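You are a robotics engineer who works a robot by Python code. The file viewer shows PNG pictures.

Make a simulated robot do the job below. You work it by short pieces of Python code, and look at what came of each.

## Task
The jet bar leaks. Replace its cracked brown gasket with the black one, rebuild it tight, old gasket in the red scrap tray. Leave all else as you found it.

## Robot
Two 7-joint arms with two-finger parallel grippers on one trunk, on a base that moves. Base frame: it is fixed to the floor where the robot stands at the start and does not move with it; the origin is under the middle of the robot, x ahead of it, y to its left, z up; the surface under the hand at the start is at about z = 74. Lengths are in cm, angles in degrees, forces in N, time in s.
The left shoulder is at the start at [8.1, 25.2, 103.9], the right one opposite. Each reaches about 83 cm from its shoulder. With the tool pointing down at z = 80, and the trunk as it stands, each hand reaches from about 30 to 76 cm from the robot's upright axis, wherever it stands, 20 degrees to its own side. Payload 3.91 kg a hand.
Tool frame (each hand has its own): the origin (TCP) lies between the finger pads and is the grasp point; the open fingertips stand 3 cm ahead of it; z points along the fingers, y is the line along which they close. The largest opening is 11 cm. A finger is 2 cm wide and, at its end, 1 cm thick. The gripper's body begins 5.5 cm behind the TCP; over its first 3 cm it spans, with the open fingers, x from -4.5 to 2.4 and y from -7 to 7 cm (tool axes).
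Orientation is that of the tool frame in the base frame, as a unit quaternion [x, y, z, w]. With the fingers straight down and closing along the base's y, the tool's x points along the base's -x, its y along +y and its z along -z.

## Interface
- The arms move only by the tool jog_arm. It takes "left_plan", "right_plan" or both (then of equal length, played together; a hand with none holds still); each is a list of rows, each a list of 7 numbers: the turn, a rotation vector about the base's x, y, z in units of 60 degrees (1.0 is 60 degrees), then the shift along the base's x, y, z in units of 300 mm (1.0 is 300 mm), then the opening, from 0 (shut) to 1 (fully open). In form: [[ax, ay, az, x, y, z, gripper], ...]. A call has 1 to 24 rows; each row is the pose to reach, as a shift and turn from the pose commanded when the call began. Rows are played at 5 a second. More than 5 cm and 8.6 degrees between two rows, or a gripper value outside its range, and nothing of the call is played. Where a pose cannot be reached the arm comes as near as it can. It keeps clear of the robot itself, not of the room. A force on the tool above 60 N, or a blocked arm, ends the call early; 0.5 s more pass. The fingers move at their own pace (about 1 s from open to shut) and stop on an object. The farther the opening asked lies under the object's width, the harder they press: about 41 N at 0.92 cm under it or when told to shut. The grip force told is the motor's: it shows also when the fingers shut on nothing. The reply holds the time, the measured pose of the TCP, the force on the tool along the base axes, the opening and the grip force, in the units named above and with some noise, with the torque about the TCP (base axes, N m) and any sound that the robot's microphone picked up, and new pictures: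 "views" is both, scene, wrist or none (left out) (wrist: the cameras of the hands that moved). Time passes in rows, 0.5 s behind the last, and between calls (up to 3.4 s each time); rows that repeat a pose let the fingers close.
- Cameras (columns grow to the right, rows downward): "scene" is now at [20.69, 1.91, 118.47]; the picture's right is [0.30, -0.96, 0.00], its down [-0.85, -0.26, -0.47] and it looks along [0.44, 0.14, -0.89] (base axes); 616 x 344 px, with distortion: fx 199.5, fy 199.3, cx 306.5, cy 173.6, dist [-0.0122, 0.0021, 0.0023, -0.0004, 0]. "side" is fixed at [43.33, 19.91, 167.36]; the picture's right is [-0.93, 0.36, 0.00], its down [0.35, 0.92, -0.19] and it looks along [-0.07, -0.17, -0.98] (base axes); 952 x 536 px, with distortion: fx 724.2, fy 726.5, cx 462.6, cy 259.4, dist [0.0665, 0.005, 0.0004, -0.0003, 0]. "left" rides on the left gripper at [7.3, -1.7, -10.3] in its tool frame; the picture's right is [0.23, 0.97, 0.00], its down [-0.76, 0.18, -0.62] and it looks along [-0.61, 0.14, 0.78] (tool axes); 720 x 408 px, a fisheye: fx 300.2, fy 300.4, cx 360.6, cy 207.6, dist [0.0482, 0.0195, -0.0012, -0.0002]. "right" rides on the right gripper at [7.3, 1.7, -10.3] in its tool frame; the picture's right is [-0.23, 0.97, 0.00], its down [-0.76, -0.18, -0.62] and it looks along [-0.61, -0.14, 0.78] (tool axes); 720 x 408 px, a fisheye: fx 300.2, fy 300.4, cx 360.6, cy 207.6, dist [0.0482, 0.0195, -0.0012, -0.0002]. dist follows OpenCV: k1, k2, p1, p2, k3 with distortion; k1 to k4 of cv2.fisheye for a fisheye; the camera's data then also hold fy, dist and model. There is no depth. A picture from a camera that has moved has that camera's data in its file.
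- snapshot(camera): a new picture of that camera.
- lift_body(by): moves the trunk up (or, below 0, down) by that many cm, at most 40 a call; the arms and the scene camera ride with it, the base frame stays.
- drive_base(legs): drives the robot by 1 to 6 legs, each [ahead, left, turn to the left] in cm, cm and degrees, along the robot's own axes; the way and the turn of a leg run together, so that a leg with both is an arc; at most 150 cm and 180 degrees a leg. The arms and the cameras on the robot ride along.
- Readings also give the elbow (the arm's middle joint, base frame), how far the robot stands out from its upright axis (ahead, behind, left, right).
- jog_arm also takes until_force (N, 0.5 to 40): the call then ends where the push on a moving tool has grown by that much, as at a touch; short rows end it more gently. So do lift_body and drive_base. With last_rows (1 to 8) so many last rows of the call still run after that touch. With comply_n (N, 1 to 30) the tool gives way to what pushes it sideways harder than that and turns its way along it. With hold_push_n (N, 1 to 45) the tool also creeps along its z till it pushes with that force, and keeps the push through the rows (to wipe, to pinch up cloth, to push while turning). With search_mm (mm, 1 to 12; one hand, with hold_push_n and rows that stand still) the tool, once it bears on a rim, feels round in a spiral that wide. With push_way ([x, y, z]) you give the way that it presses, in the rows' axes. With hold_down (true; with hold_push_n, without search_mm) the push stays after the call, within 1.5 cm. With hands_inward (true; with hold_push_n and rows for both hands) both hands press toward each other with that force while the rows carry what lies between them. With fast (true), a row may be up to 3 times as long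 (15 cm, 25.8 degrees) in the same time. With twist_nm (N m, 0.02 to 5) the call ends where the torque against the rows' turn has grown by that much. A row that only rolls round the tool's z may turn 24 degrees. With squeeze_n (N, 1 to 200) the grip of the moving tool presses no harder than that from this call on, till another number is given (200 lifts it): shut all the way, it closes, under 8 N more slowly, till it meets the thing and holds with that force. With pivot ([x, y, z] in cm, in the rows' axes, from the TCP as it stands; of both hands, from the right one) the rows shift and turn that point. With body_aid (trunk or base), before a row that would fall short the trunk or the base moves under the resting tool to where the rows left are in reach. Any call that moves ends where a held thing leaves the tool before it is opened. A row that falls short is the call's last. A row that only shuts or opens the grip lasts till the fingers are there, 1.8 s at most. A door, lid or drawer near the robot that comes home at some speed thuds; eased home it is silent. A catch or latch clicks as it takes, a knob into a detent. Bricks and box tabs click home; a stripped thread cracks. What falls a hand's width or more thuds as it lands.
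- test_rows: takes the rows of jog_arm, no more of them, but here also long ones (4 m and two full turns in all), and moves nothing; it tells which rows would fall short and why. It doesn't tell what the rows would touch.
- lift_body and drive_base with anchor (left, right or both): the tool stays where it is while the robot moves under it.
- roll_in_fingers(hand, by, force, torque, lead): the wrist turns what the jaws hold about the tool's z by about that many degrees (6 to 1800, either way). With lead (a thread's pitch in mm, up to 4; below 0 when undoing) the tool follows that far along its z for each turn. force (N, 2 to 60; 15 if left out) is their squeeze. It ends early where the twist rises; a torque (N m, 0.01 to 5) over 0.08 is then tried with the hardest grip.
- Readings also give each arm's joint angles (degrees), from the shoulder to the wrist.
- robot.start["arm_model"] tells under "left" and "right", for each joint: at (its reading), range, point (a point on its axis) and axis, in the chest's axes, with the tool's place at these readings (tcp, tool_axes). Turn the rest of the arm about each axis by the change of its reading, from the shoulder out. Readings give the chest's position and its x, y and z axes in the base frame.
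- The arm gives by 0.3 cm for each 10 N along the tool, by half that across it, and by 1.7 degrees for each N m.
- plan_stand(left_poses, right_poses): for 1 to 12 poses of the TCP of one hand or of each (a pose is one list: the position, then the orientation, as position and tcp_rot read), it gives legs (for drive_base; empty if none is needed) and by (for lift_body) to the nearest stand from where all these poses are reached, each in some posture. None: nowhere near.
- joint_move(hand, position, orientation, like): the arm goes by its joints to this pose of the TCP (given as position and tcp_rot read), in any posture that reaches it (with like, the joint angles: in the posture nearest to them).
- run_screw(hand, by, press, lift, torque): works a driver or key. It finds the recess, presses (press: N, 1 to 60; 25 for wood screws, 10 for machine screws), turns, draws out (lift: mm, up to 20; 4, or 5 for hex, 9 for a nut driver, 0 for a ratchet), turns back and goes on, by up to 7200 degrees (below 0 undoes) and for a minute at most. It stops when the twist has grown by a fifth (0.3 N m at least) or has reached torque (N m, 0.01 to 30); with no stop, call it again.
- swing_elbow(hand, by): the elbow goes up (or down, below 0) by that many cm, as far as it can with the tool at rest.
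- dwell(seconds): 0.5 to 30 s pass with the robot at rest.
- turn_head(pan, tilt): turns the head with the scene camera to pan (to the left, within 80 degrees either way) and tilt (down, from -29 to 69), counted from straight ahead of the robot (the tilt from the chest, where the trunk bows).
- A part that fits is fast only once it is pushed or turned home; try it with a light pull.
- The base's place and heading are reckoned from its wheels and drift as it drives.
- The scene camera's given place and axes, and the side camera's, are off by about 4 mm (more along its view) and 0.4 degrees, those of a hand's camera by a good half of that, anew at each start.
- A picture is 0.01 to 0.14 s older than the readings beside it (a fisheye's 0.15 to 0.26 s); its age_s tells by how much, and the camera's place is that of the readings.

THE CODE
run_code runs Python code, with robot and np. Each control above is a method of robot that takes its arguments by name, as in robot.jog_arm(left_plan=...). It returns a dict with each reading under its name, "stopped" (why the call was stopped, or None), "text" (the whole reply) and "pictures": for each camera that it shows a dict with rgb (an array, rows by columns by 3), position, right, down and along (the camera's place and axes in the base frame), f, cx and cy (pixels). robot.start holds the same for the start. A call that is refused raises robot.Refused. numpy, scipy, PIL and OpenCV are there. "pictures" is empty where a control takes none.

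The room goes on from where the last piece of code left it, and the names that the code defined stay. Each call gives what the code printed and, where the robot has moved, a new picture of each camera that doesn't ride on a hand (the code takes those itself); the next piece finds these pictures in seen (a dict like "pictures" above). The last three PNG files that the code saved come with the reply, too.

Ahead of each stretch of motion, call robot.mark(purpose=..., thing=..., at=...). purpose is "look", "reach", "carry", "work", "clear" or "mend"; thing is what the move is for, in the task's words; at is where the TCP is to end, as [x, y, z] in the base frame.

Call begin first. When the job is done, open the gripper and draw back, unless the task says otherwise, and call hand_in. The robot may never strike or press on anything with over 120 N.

Request:
begin()

```text
The code runs in /workdir/runs/start0.
clock: 0.0
left_position: [40.9, 28.79, 92.95]
left_tcp_rot: [0.0, 1.0, 0.0, 0.0]
left_contact_force: [0.0, -0.4, -0.1]
left_torque: [0.0, -0.01, 0.01]
left_finger_gap: 11.01
left_grip_force: 0.2
left_joint angles: [1.5, 125.8, 36.9, 127.1, 114.0, -72.0, 54.1]
left_elbow: [21.0, 51.18, 120.35]
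right_position: [44.88, -9.24, 93.91]
right_tcp_rot: [0.0, 1.0, 0.0, 0.0]
right_contact_force: [0.0, 0.7, 1.1]
right_torque: [-0.05, 0.0, 0.02]
right_finger_gap: 11.01
right_grip_force: 0.0
right_joint angles: [113.8, 24.5, -62.3, 111.2, -90.2, 115.2, -95.5]
right_elbow: [39.06, -36.83, 100.0]
trunk travel left (down, up): [-30.0, 21.4]
robot x, y, heading: [-0.47, -0.29, 0.1]
stands out: [49.9, 31.6, 59.0, 43.7]
chest position: [6.46, -0.07, 104.93]
chest axes: [[0.8328, 0.0, -0.5536], [0.0, 1.0, 0.0], [0.5536, 0.0, 0.8328]]
head pan, tilt: [17.2, 62.3]
at 0 s; pictures: scene, side
```

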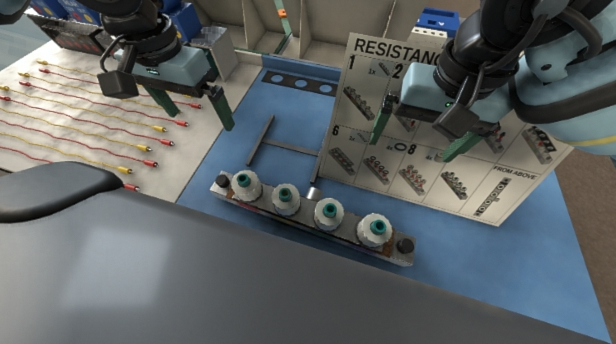

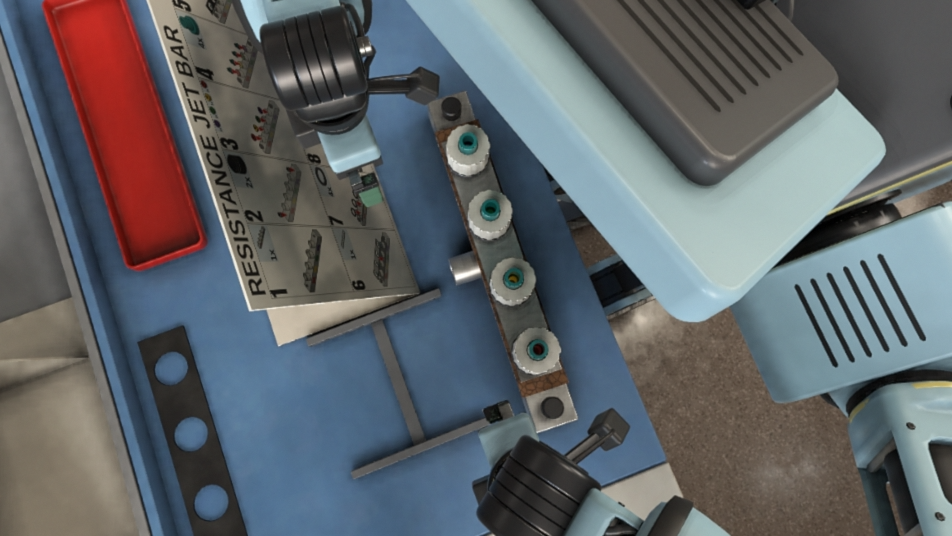

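```python
from PIL import Image
import os
print(os.getcwd())
print(robot.start.keys())
print(robot.start['arm_model'])
P={}
for c in ['scene','side','left','right']:
    r=robot.snapshot(camera=c)
    P[c]=r['pictures'][c]
    print(c,{k:v for k,v in P[c].items() if k!='rgb'})
    Image.fromarray(P[c]['rgb']).save(f'{c}0.png')
def big(p,name,box=None,s=2):
    im=Image.fromarray(p['rgb'] if isinstance(p,dict) else p)
    if box: im=im.crop(box)
    im=im.resize((int(im.width*s),int(im.height*s)),Image.LANCZOS); im.save(name)
big(P['left'],'l.png');big(P['right'],'r.png');big(P['scene'],'s.png',s=2.5)
```

```text
/workdir/runs/start0
dict_keys(['stopped', 'text', 'clock', 'left_position', 'left_tcp_rot', 'left_contact_force', 'left_torque', 'left_finger_gap', 'left_grip_force', 'left_joint angles', 'left_elbow', 'right_position', 'right_tcp_rot', 'right_contact_force', 'right_torque', 'right_finger_gap', 'right_grip_force', 'right_joint angles', 'right_elbow', 'trunk travel left (down, up)', 'robot x, y, heading', 'stands out', 'chest position', 'chest axes', 'head pan, tilt', 'pictures', 'arm_model'])
{'left': {'at': [1.5, 125.83, 36.94, 127.09, 114.03, -72.02, 54.1], 'range': [[-66.0, 170.0], [-23.0, 147.0], [-147.0, 147.0], [2.0, 144.0], [-164.0, 164.0], [-115.0, 115.0], [-172.0, 172.0]], 'point': [[2.0, 18.2, 0.0], [2.0, 25.2, 0.0], [1.85, 33.29, 5.84], [3.85, 51.13, 21.0], [11.49, 44.87, 23.83], [24.78, 28.79, 24.92], [27.83, 28.79, 20.35]], 'axis': [[0.0, -1.0, 0.0], [0.9997, 0.0, 0.0262], [0.0153, -0.8108, -0.5851], [0.6177, 0.4678, -0.6321], [-0.6364, 0.7696, -0.0523], [-0.6735, -0.5874, -0.4487], [-0.5541, -0.0005, 0.8324]], 'slides': [False, False, False, False, False, False, False], 'tcp': [35.31, 28.8, 9.11], 'tool_axes': [[-0.8324, -0.0013, -0.5541], [-0.0014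, 1.0, -0.0003], [0.5541, 0.0005, -0.8324]]}, 'right': {'at': [113.81, 24.46, -62.32, 111.21, -90.16, 115.15, -95.49], 'range': [[-66.0, 170.0], [-23.0, 147.0], [-147.0, 147.0], [2.0, 144.0], [-164.0, 164.0], [-115.0, 115.0], [-172.0, 172.0]], 'point': [[2.0, -18.2, 0.0], [2.0, -25.2, 0.0], [10.31, -29.33, 3.67], [30.16, -36.56, 13.95], [31.04, -27.99, 19.54], [27.63, -9.16, 27.92], [30.68, -9.16, 23.35]], 'axis': [[0.0, -1.0, 0.0], [0.4037, 0.0, -0.9149], [0.8328, -0.4141, 0.3674], [-0.5334, -0.4228, 0.7326], [-0.1633, 0.9013, 0.4013], [-0.8284, 0.0956, -0.5519], [0.5543, -0.0006, -0.8323]], 'slides': [False, False, False, False, False, False, False], 'tcp': [38.17, -9.17, 12.11], 'tool_axes': [[-0.8323, 0.0, -0.5543], [0.0003, 1.0, -0.0005], [0.5543, -0.0006, -0.8323]]}}
scene {'position': array([ 20.69,   1.91, 118.47]), 'right': array([ 0.2957, -0.9553,  0.    ]), 'down': array([-0.8456, -0.2618, -0.4652]), 'along': array([ 0.4444,  0.1376, -0.8852]), 'f': 199.5, 'cx': 306.5, 'cy': 173.6, 'fy': 199.3, 'dist': array([-0.0122,  0.0021,  0.0023, -0.0004,  0.    ]), 'model': 'radial', 'age_s': 0.034}
side {'position': array([ 43.33,  19.91, 167.36]), 'right': array([-0.9335,  0.3587,  0.    ]), 'down': array([ 0.3524,  0.9173, -0.1854]), 'along': array([-0.0665, -0.1731, -0.9827]), 'f': 724.2, 'cx': 462.6, 'cy': 259.4, 'fy': 726.5, 'dist': array([ 0.0665,  0.005 ,  0.0004, -0.0003,  0.    ]), 'model': 'radial', 'age_s': 0.025}
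left {'position': array([ 33.47,  27.01, 103.35]), 'right': array([-2.301e-01,  9.731e-01, -4.000e-04]), 'down': array([0.7612, 0.1803, 0.623 ]), 'along': array([ 0.6064,  0.143 , -0.7822]), 'f': 300.2, 'cx': 360.6, 'cy': 207.6, 'fy': 300.4, 'dist': array([ 0.0482,  0.0195, -0.0012, -0.0002]), 'model': 'fisheye', 'age_s': 0.226}
right {'position': array([ 37.41,  -7.37, 104.27]), 'right': array([0.2271, 0.9739, 0.0018]), 'down': array([ 0.7611, -0.1786,  0.6235]), 'along': array([ 0.6075, -0.1402, -0.7818]), 'f': 300.2, 'cx': 360.6, 'cy': 207.6, 'fy': 300.4, 'dist': array([ 0.0482,  0.0195, -0.0012, -0.0002]), 'model': 'fisheye', 'age_s': 0.182}
at 0 s; pictures: l.png, r.png, s.png
```

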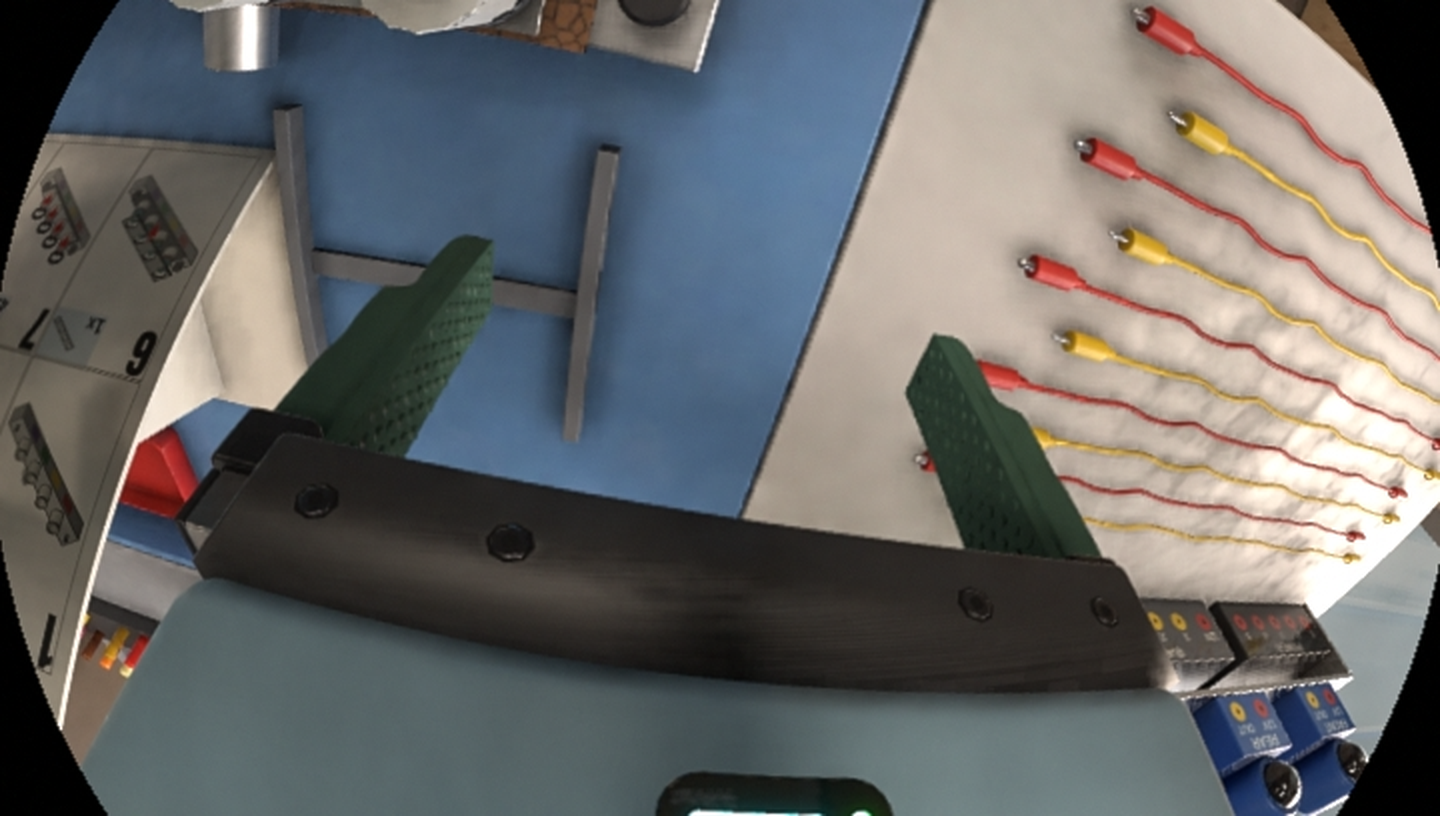

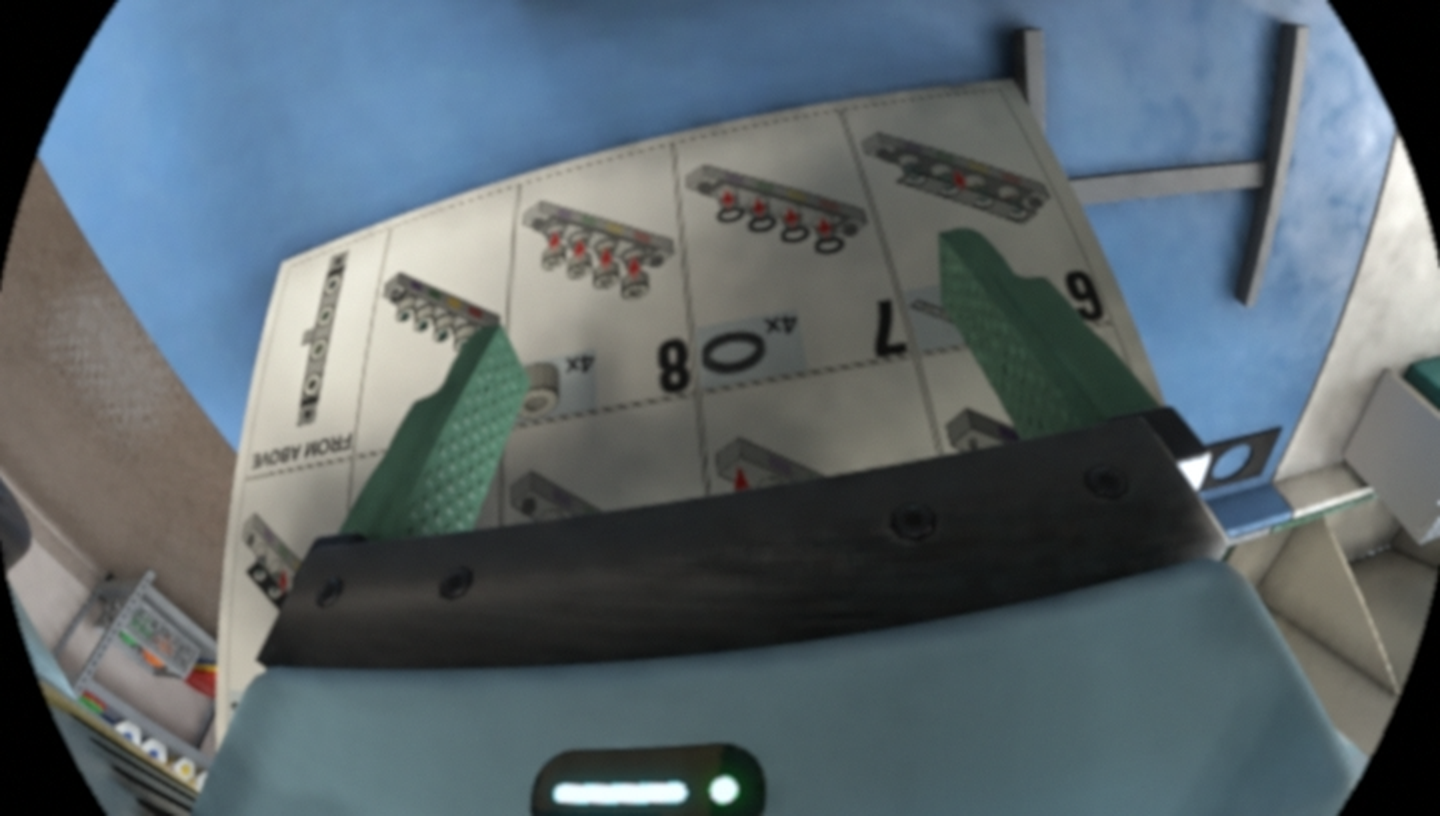

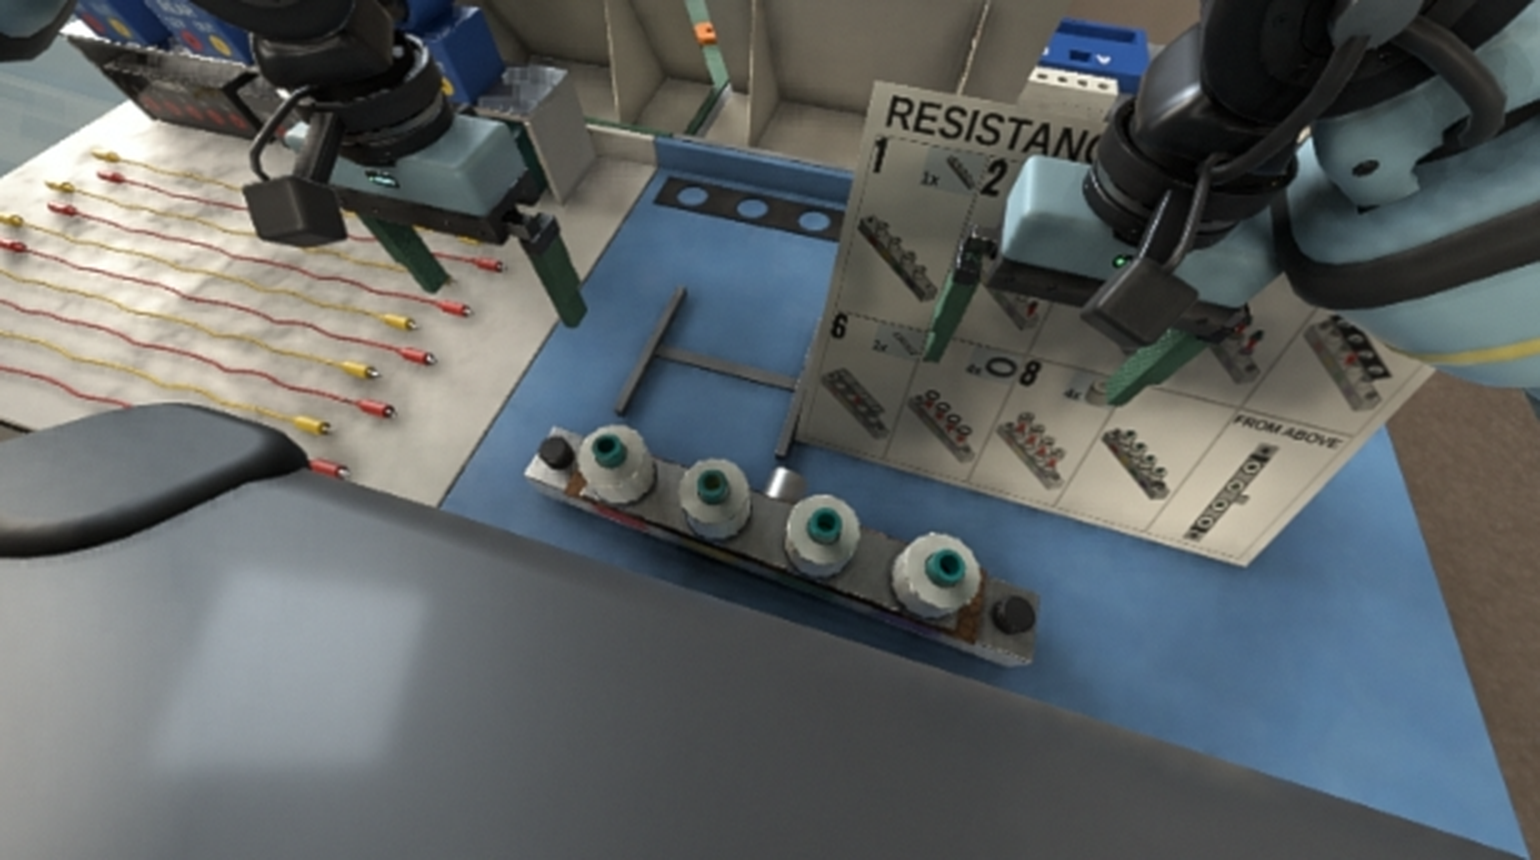

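```python
import cv2
def avg(c,n=8):
    a=[];p=None
    for i in range(n):
        p=robot.snapshot(camera=c)['pictures'][c]; a.append(p['rgb'].astype(float))
    p=dict(p); p['rgb']=np.clip(np.mean(a,0),0,255).astype(np.uint8); return p
S0=avg('side'); C0=avg('scene'); R0=avg('right'); L0=avg('left')
im=Image.fromarray(S0['rgb']).crop((140,0,440,350)).resize((1200,1400),Image.LANCZOS).rotate(-110,expand=True,resample=Image.BICUBIC); im.save('a.png')
big(S0,'b.png',(400,70,620,450),4)
big(C0,'c.png',(300,20,600,240),5)
print(robot.snapshot(camera='side')['clock'])
```

```text
Traceback (most recent call last):
  File "code2", line 12, in <module>
    print(robot.snapshot(camera='side')['clock'])
          ~~~~~~~~~~~~~~~~~~~~~~~~~~~~~^^^^^^^^^
KeyError: 'clock'
at 0 s; pictures: a.png, b.png, c.png
```

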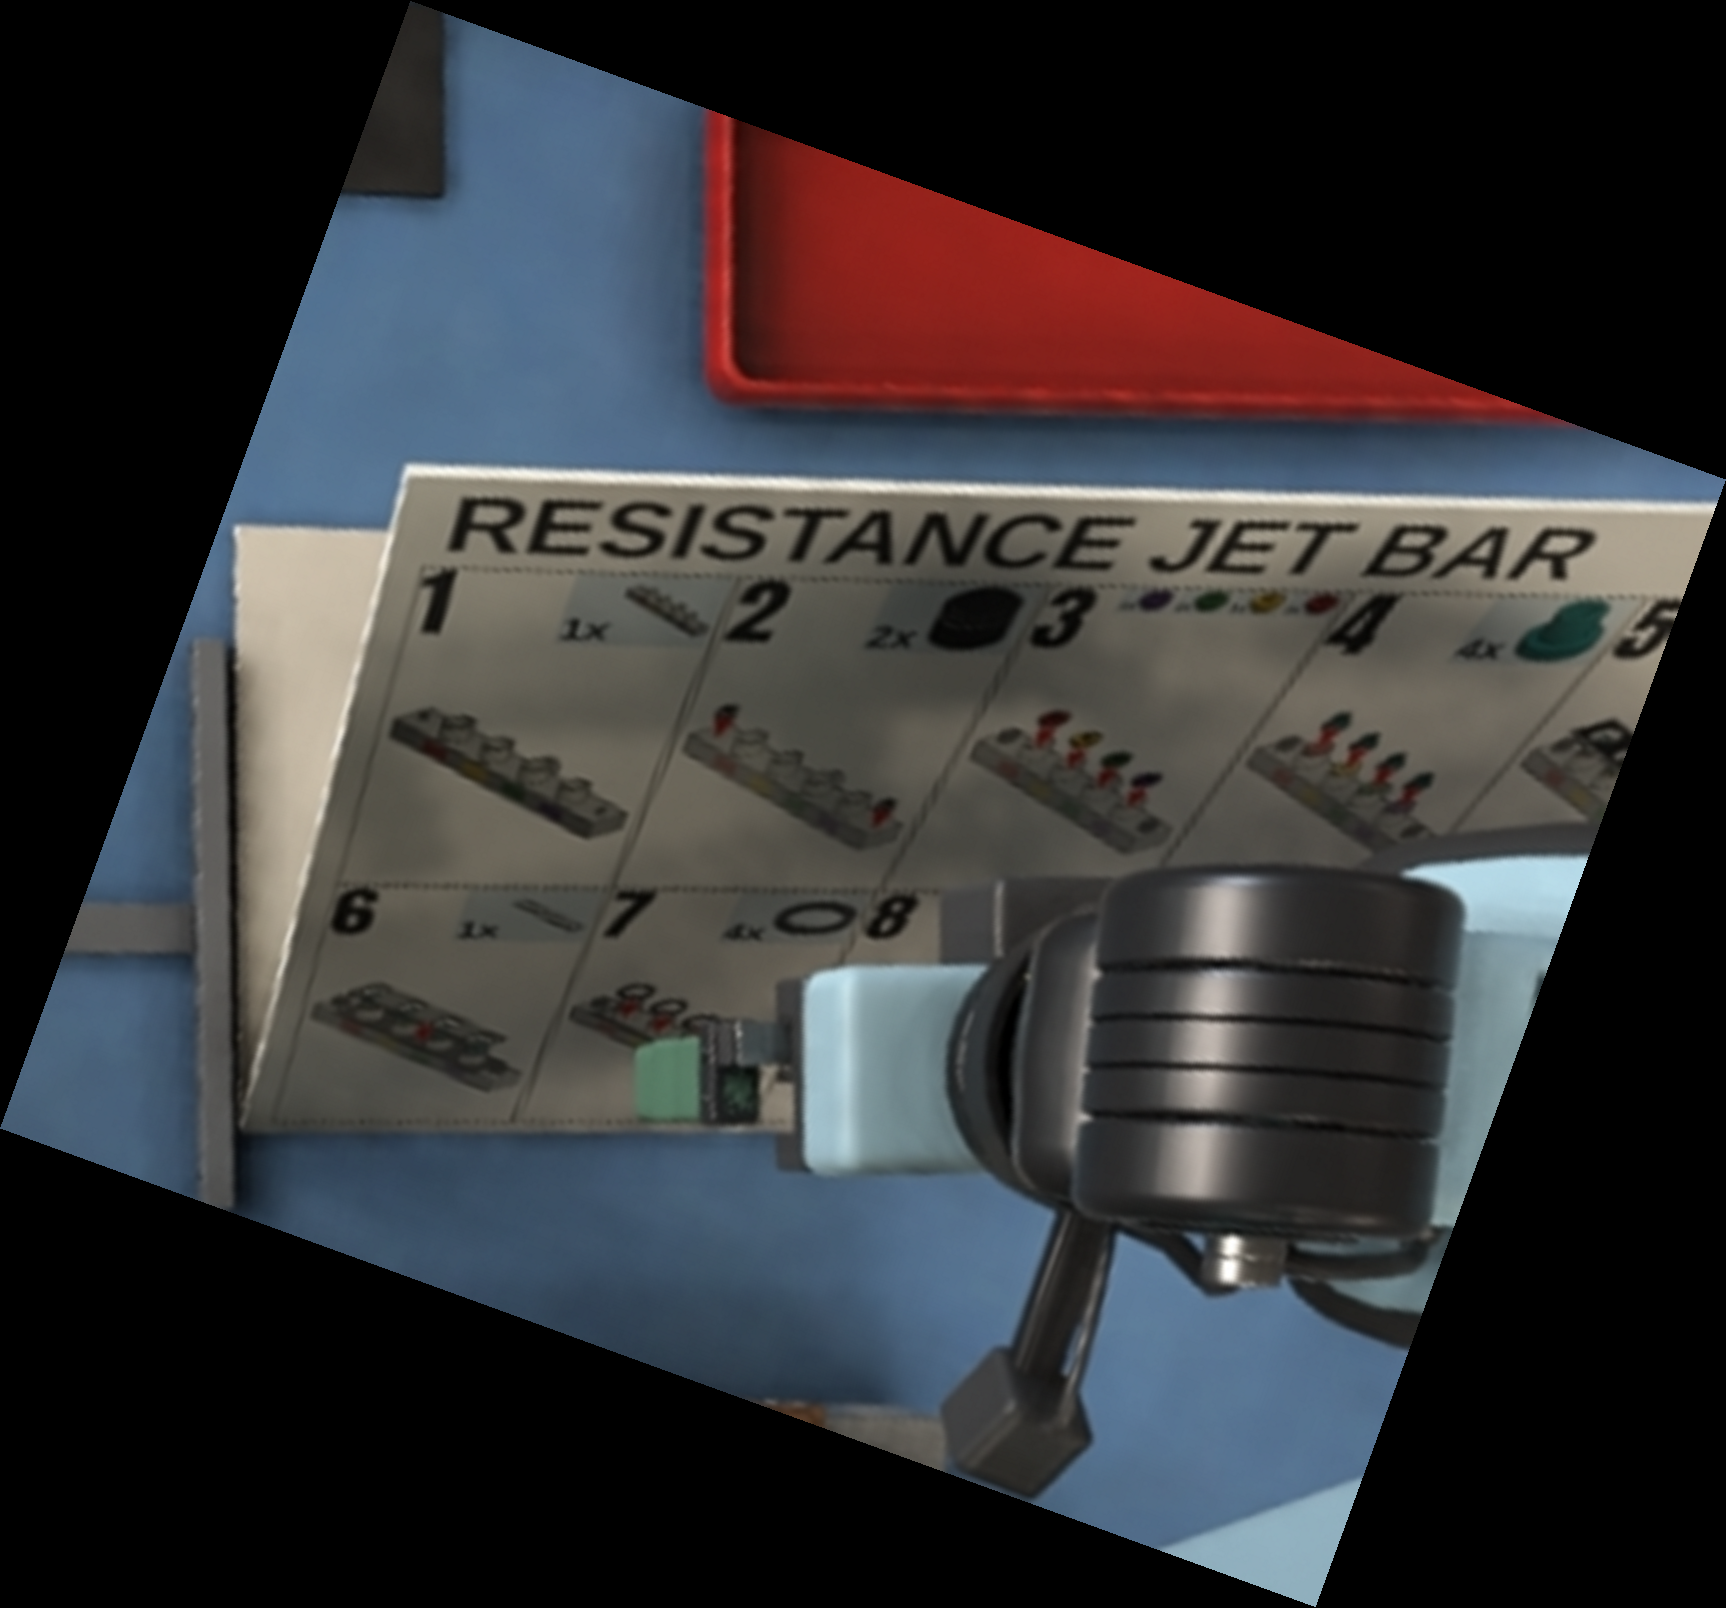

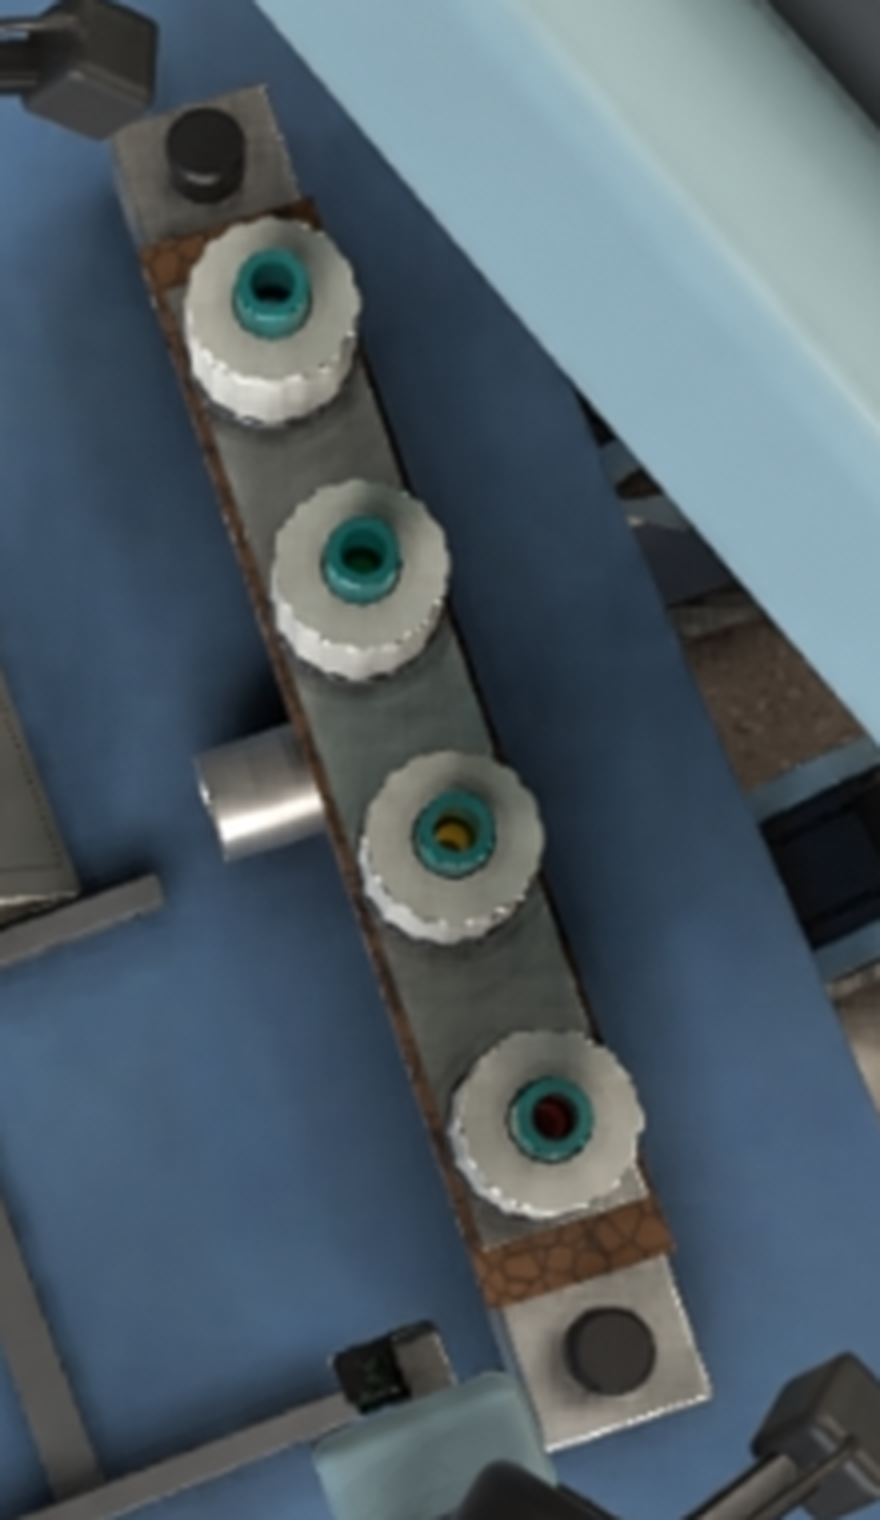

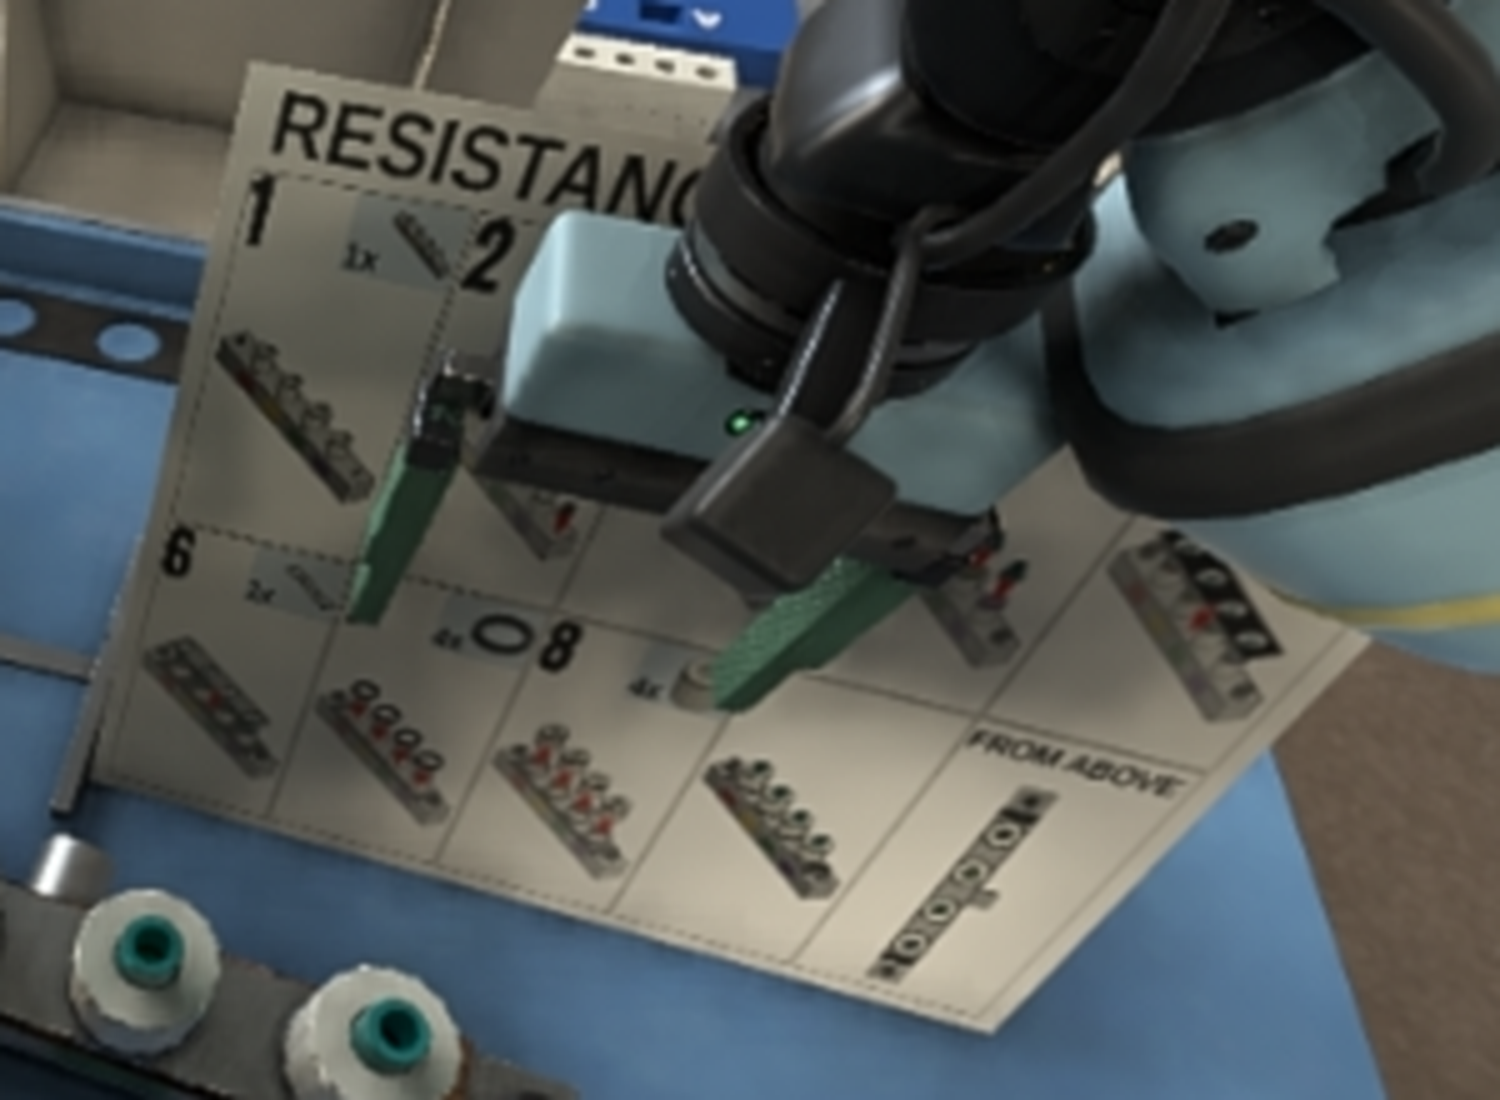

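```python
from scipy.spatial.transform import Rotation as Rot
np.set_printoptions(precision=2,suppress=True,linewidth=160)
def KD(p):
    return np.array([[p['f'],0,p['cx']],[0,p.get('fy',p['f']),p['cy']],[0,0,1.]]),np.array(p['dist'],float)
def CR(p): return np.array([p['right'],p['down'],p['along']],float)
def ray(p,uv):
    K,D=KD(p); a=np.array(uv,float).reshape(-1,1,2)
    n=(cv2.fisheye.undistortPoints(a,K,D) if p['model']=='fisheye' else cv2.undistortPoints(a,K,D)).reshape(-1,2)
    d=np.c_[n,np.ones(len(n))]@CR(p); d/=np.linalg.norm(d,axis=1)[:,None]
    return d[0] if np.ndim(uv)==1 else d
def onz(p,uv,z):
    d=ray(p,uv); o=np.array(p['position'])
    if d.ndim==1: return o+d*(z-o[2])/d[2]
    return o+d*((z-o[2])/d[:,2])[:,None]
def proj(p,X):
    K,D=KD(p); Xc=(np.array(X,float).reshape(-1,3)-p['position'])@CR(p).T
    if p['model']=='fisheye':
        r=np.hypot(Xc[:,0],Xc[:,1]); th=np.arctan2(r,Xc[:,2])
        td=th*(1+D[0]*th**2+D[1]*th**4+D[2]*th**6+D[3]*th**8)
        uv=np.c_[K[0,0]*td*Xc[:,0]/np.maximum(r,1e-9)+K[0,2],K[1,1]*td*Xc[:,1]/np.maximum(r,1e-9)+K[1,2]]
    else:
        uv=cv2.projectPoints(Xc.reshape(-1,1,3),np.zeros(3),np.zeros(3),K,D)[0].reshape(-1,2)
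    return uv[0] if np.ndim(X)==1 else uv
def tri(*obs):
    A=np.zeros((3,3));b=np.zeros(3);L=[]
    for p,uv in obs:
        d=ray(p,uv);M=np.eye(3)-np.outer(d,d);A+=M;b+=M@p['position'];L.append((M,np.array(p['position'])))
    X=np.linalg.solve(A,b)
    return X,np.array([np.linalg.norm(M@(X-o)) for M,o in L])
from PIL import ImageDraw
def grid(p,name,box,s=6,step=10,pts=None,gamma=1.0):
    a=p['rgb']
    if gamma!=1: a=(255*(a/255.)**gamma).astype(np.uint8)
    im=Image.fromarray(a).crop(box); im=im.resize((im.width*s,im.height*s),Image.BICUBIC); d=ImageDraw.Draw(im)
    for x in range(-(-box[0]//step)*step,box[2],step):
        X=(x-box[0]+.5)*s; d.line([(X,0),(X,8)],fill='yellow'); d.text((X+2,8),str(x),fill='yellow')
        for y in range(-(-box[1]//step)*step,box[3],step):
            Y=(y-box[1]+.5)*s; d.ellipse([X-1,Y-1,X+1,Y+1],fill='yellow')
    for y in range(-(-box[1]//step)*step,box[3],step):
        Y=(y-box[1]+.5)*s; d.line([(0,Y),(8,Y)],fill='yellow'); d.text((10,Y-4),str(y),fill='yellow')
    if pts is not None:
        for u,v in pts:
            X=(u-box[0]+.5)*s;Y=(v-box[1]+.5)*s; d.ellipse([X-1.5,Y-1.5,X+1.5,Y+1.5],fill='magenta')
    im.save(name)
grid(C0,'a.png',(200,105,430,275),7,gamma=0.8)
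grid(S0,'b.png',(410,80,600,270),7,gamma=0.8)
grid(S0,'c.png',(295,250,600,490),5,gamma=0.8)
```

```text
at 0 s; pictures: a.png, b.png, c.png
```

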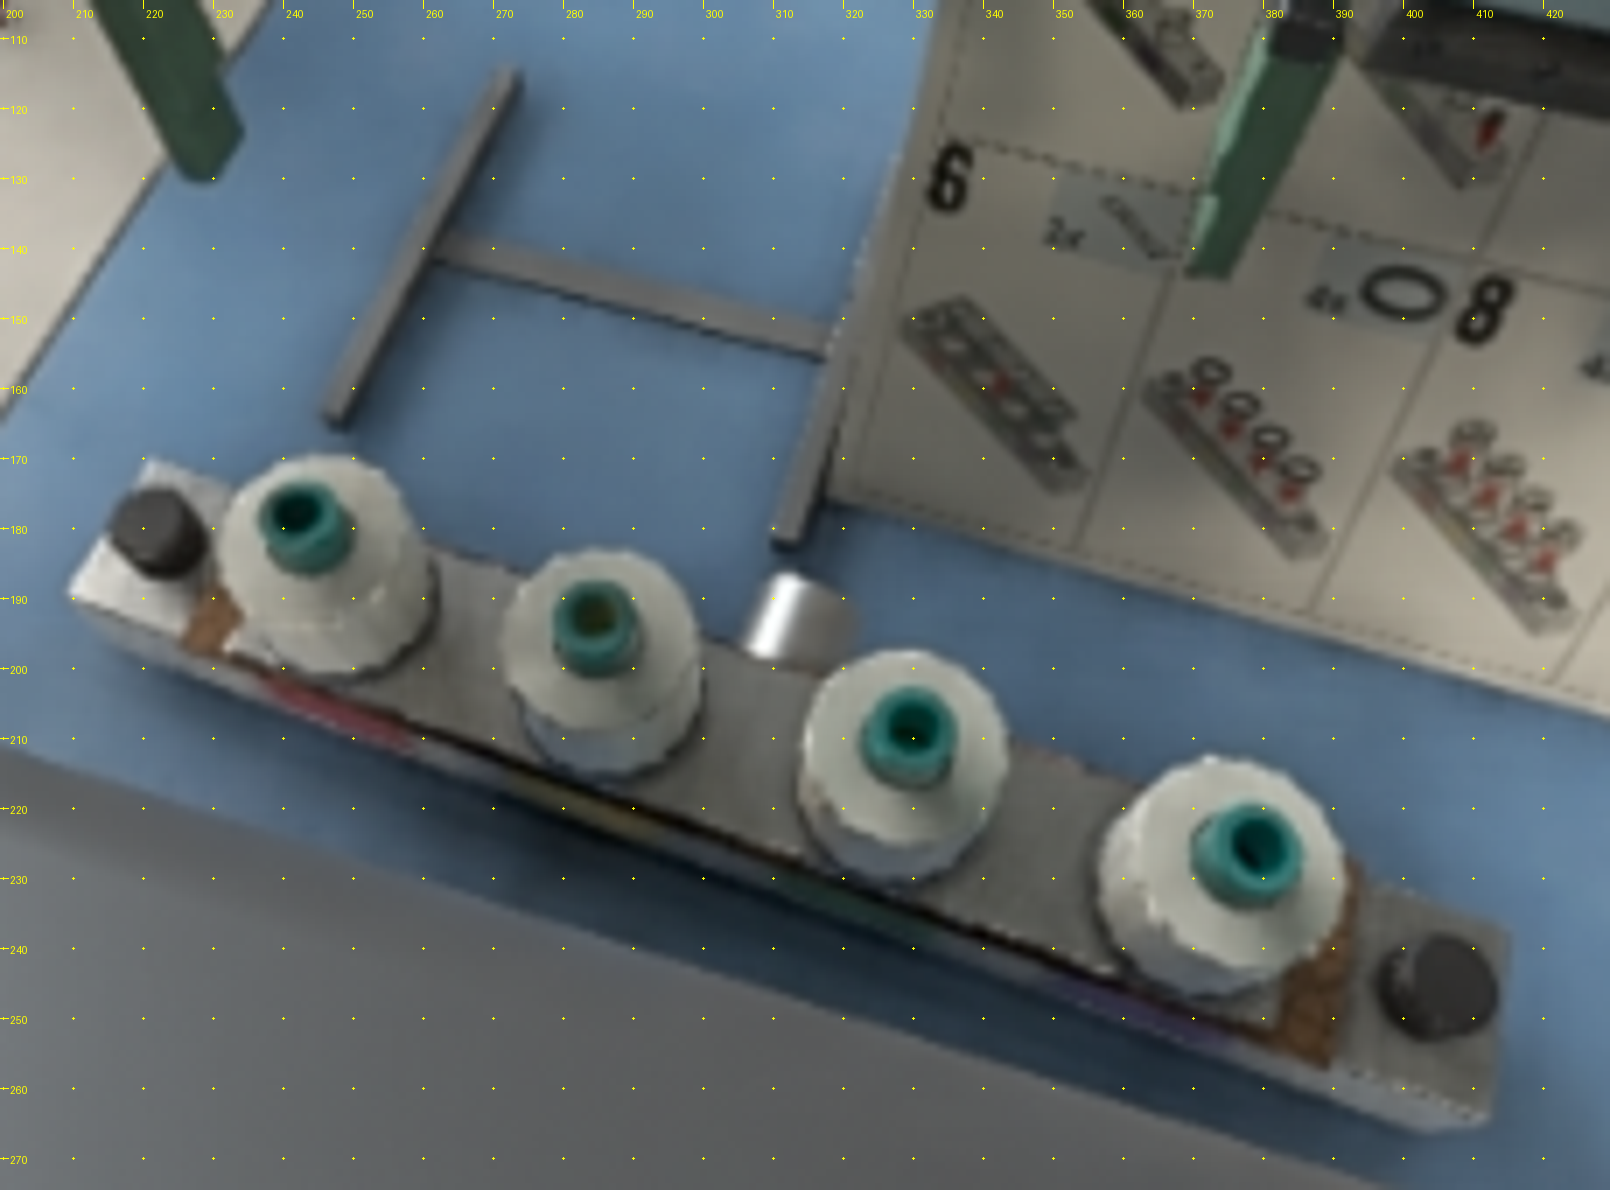

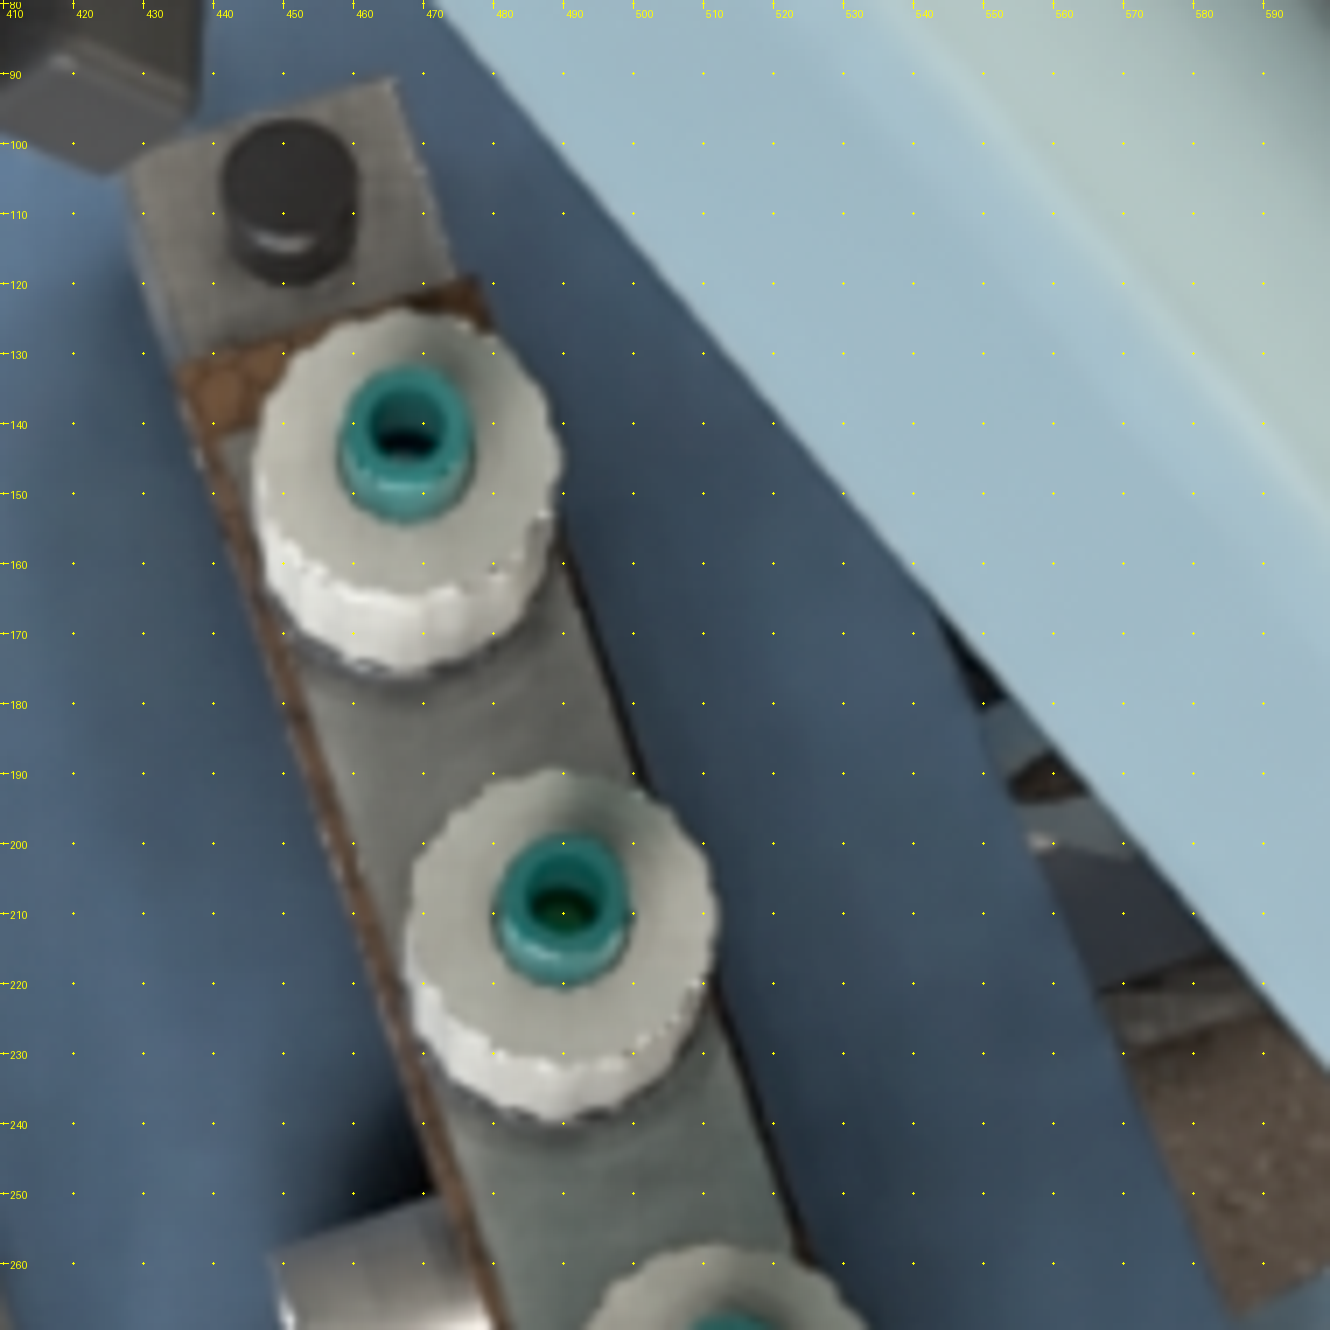

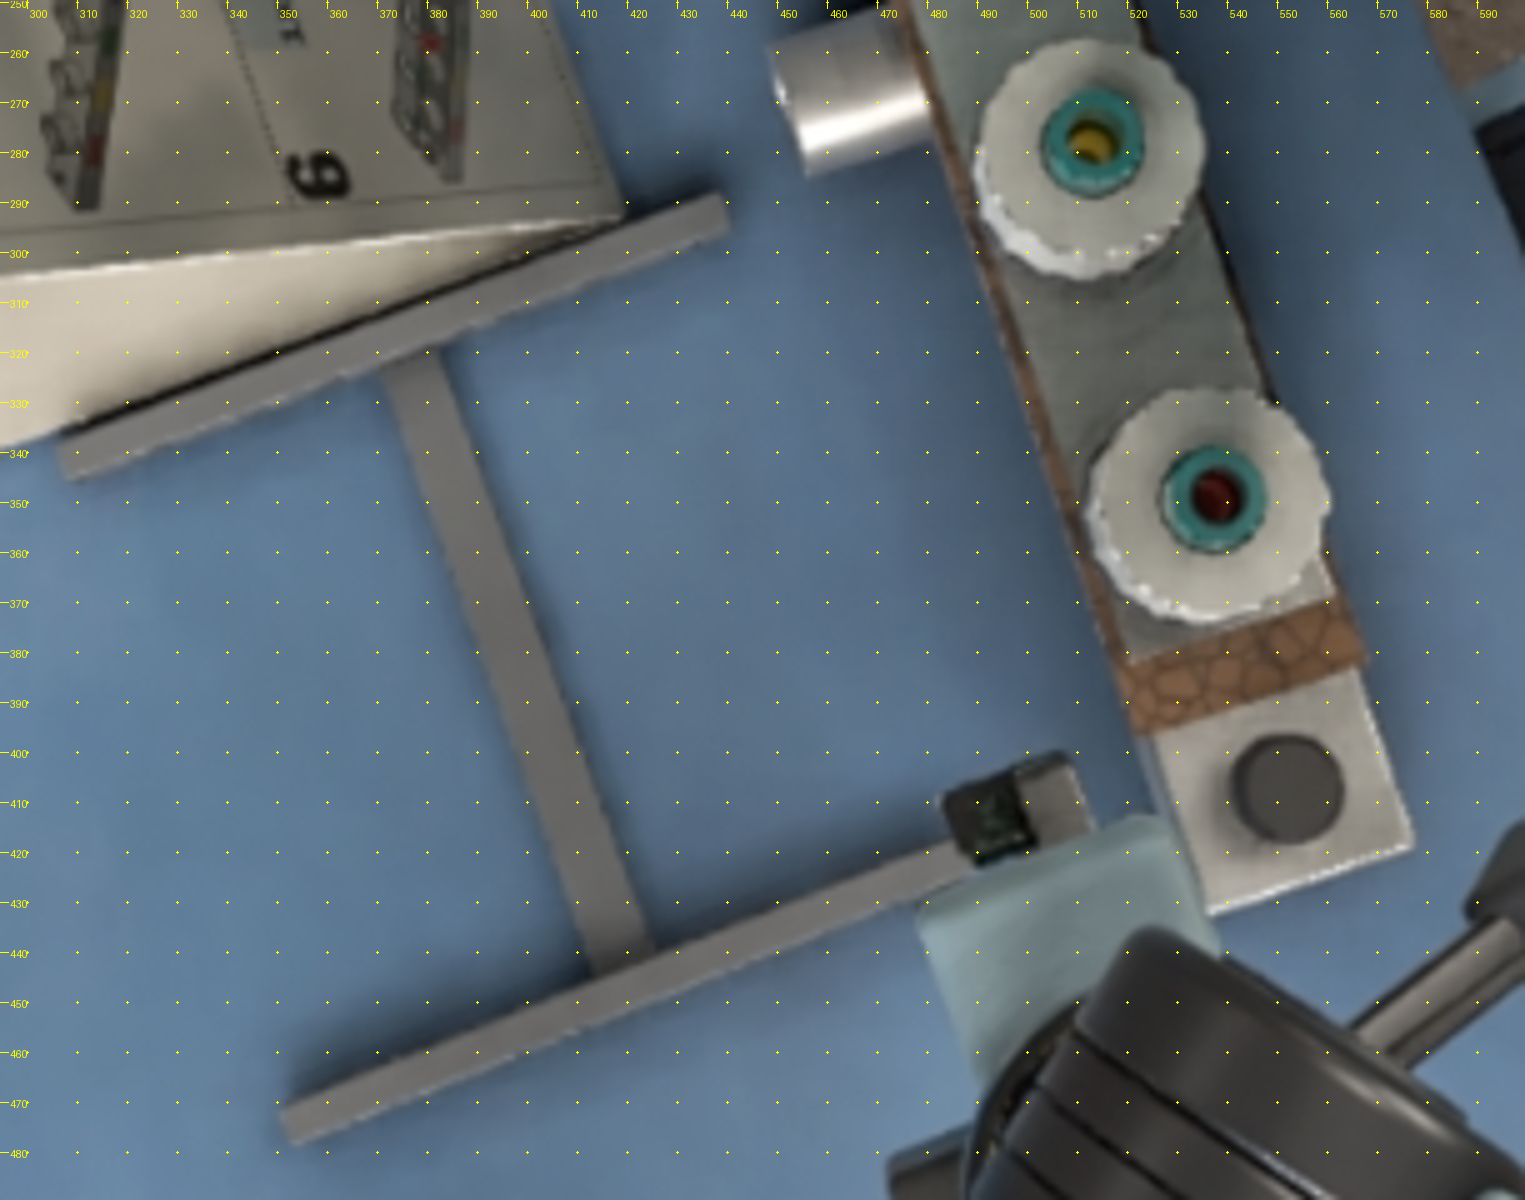

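```python
pairs={
'noz1(left,red)':((242,177.8),(538,349)),
'noz2':((284.5,193),(513.7,277.2)),
'noz3':((330,209),(490.3,206.7)),
'noz4':((379,225.5),(467.8,139.7)),
'plugL':((220.7,179),(552.6,407.3)),
'plugR':((407,243.7),(451,104.8)),
'barLnear':((209.3,188.8),(577.3,418.5)),
'barLfar':((221,170),(536.3,432.4)),
'barRnear':((412.3,263.5),(465.7,90.3)),
'barRfar':((415.3,237.7),(427.5,103)),
'gaskRnear':((389.5,257),(478,119)),
'gaskLnear':((225,196.3),(568,381.5)),
'plateLnear':((231.3,197),(561.7,368.3)),
'restLfar':((272.8,114.2),(351.7,475)),
'restRnear':((311.8,181.6),(439.5,292)),
'restMid':((262,139.8),(419.5,442)),
}
for k,(a,b) in pairs.items(): print(k,*tri((C0,a),(S0,b)))
print('rest L near',onz(C0,(247.3,164),75.5))
for k,uv in dict(g1=(138,341),g2=(185,326),h1=(171.5,368),h2=(191,433.5),h3=(210.5,502)).items(): print(k,onz(S0,uv,74.2))
for uv in [(131,270),(207,245),(46,5),(125,0)]: print('tray',onz(S0,uv,76))
for uv in [(418,293),(279,346),(268,310)]: print('card',onz(S0,uv,74))
print('cardtop',tri((C0,(349.7,32)),(S0,(250,310))))
print('cardBR',onz(C0,(498.5,226),74),'cardTR',onz(C0,(573.5,146.5),93))
for uv in [(665,460),(600,300),(543,168),(600,487),(430,536)]: print('table edge',onz(S0,uv,74))
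for uv in [(612,340),(556,172),(262,70),(177,202),(340,82)]: print('table edge',onz(C0,uv,74))
big(S0,'a.png',(0,0,320,536),3)
big(L0,'b.png',(60,0,400,130),5)
big(R0,'c.png',(100,20,600,300),3)
```

```text
noz1(left,red) [33.28 18.23 84.97] [0.28 0.28]
noz2 [32.82  9.61 84.66] [0.25 0.25]
noz3 [32.32  0.9  84.66] [0.29 0.29]
noz4 [31.91 -7.73 84.63] [0.27 0.27]
plugL [33.59 25.02 79.84] [0.31 0.31]
plugR [ 31.62 -14.48  79.81] [0.25 0.25]
barLnear [31.2  27.31 78.18] [0.24 0.24]
barLfar [36.31 27.15 78.04] [0.35 0.35]
barRnear [ 28.85 -16.49  77.8 ] [0.21 0.21]
barRfar [ 34.06 -17.02  77.08] [0.14 0.14]
gaskRnear [ 28.75 -12.24  77.86] [0.2 0.2]
gaskLnear [30.58 22.94 78.55] [0.28 0.28]
plateLnear [30.73 21.25 79.12] [0.34 0.34]
restLfar [59.21 24.   74.31] [0.33 0.33]
restRnear [41.25  6.67 74.32] [0.25 0.25]
restMid [50.02 23.5  73.68] [0.5 0.5]
rest L near [40.49 23.53 75.5 ]
g1 [79.07 -1.46 74.2 ]
g2 [73.11 -1.15 74.2 ]
h1 [76.17  3.3  74.2 ]
h2 [76.2  11.83 74.2 ]
h3 [76.29 20.4  74.2 ]
tray [76.71 -9.94 76.  ]
tray [66.96 -9.64 76.  ]
tray [ 76.62 -48.21  76.  ]
tray [ 66.81 -45.49  76.  ]
card [44.01  5.52 74.  ]
card [62.9   5.52 74.  ]
card [62.78  0.64 74.  ]
cardtop (array([58.89,  5.63, 99.73]), array([0.28, 0.28]))
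cardBR [ 43.17 -36.05  74.  ] cardTR [ 50.8  -33.14  93.  ]
table edge [22.69 35.88 74.  ]
table edge [22.31 14.82 74.  ]
table edge [22.48 -4.28 74.  ]
table edge [31.42 35.99 74.  ]
table edge [52.9  33.81 74.  ]
table edge [ 27.45 -52.76  74.  ]
table edge [ 62.66 -52.34  74.  ]
table edge [77.59 35.8  74.  ]
table edge [26.85 35.7  74.  ]
table edge [79.46  8.37 74.  ]
at 0 s; pictures: a.png, b.png, c.png
```

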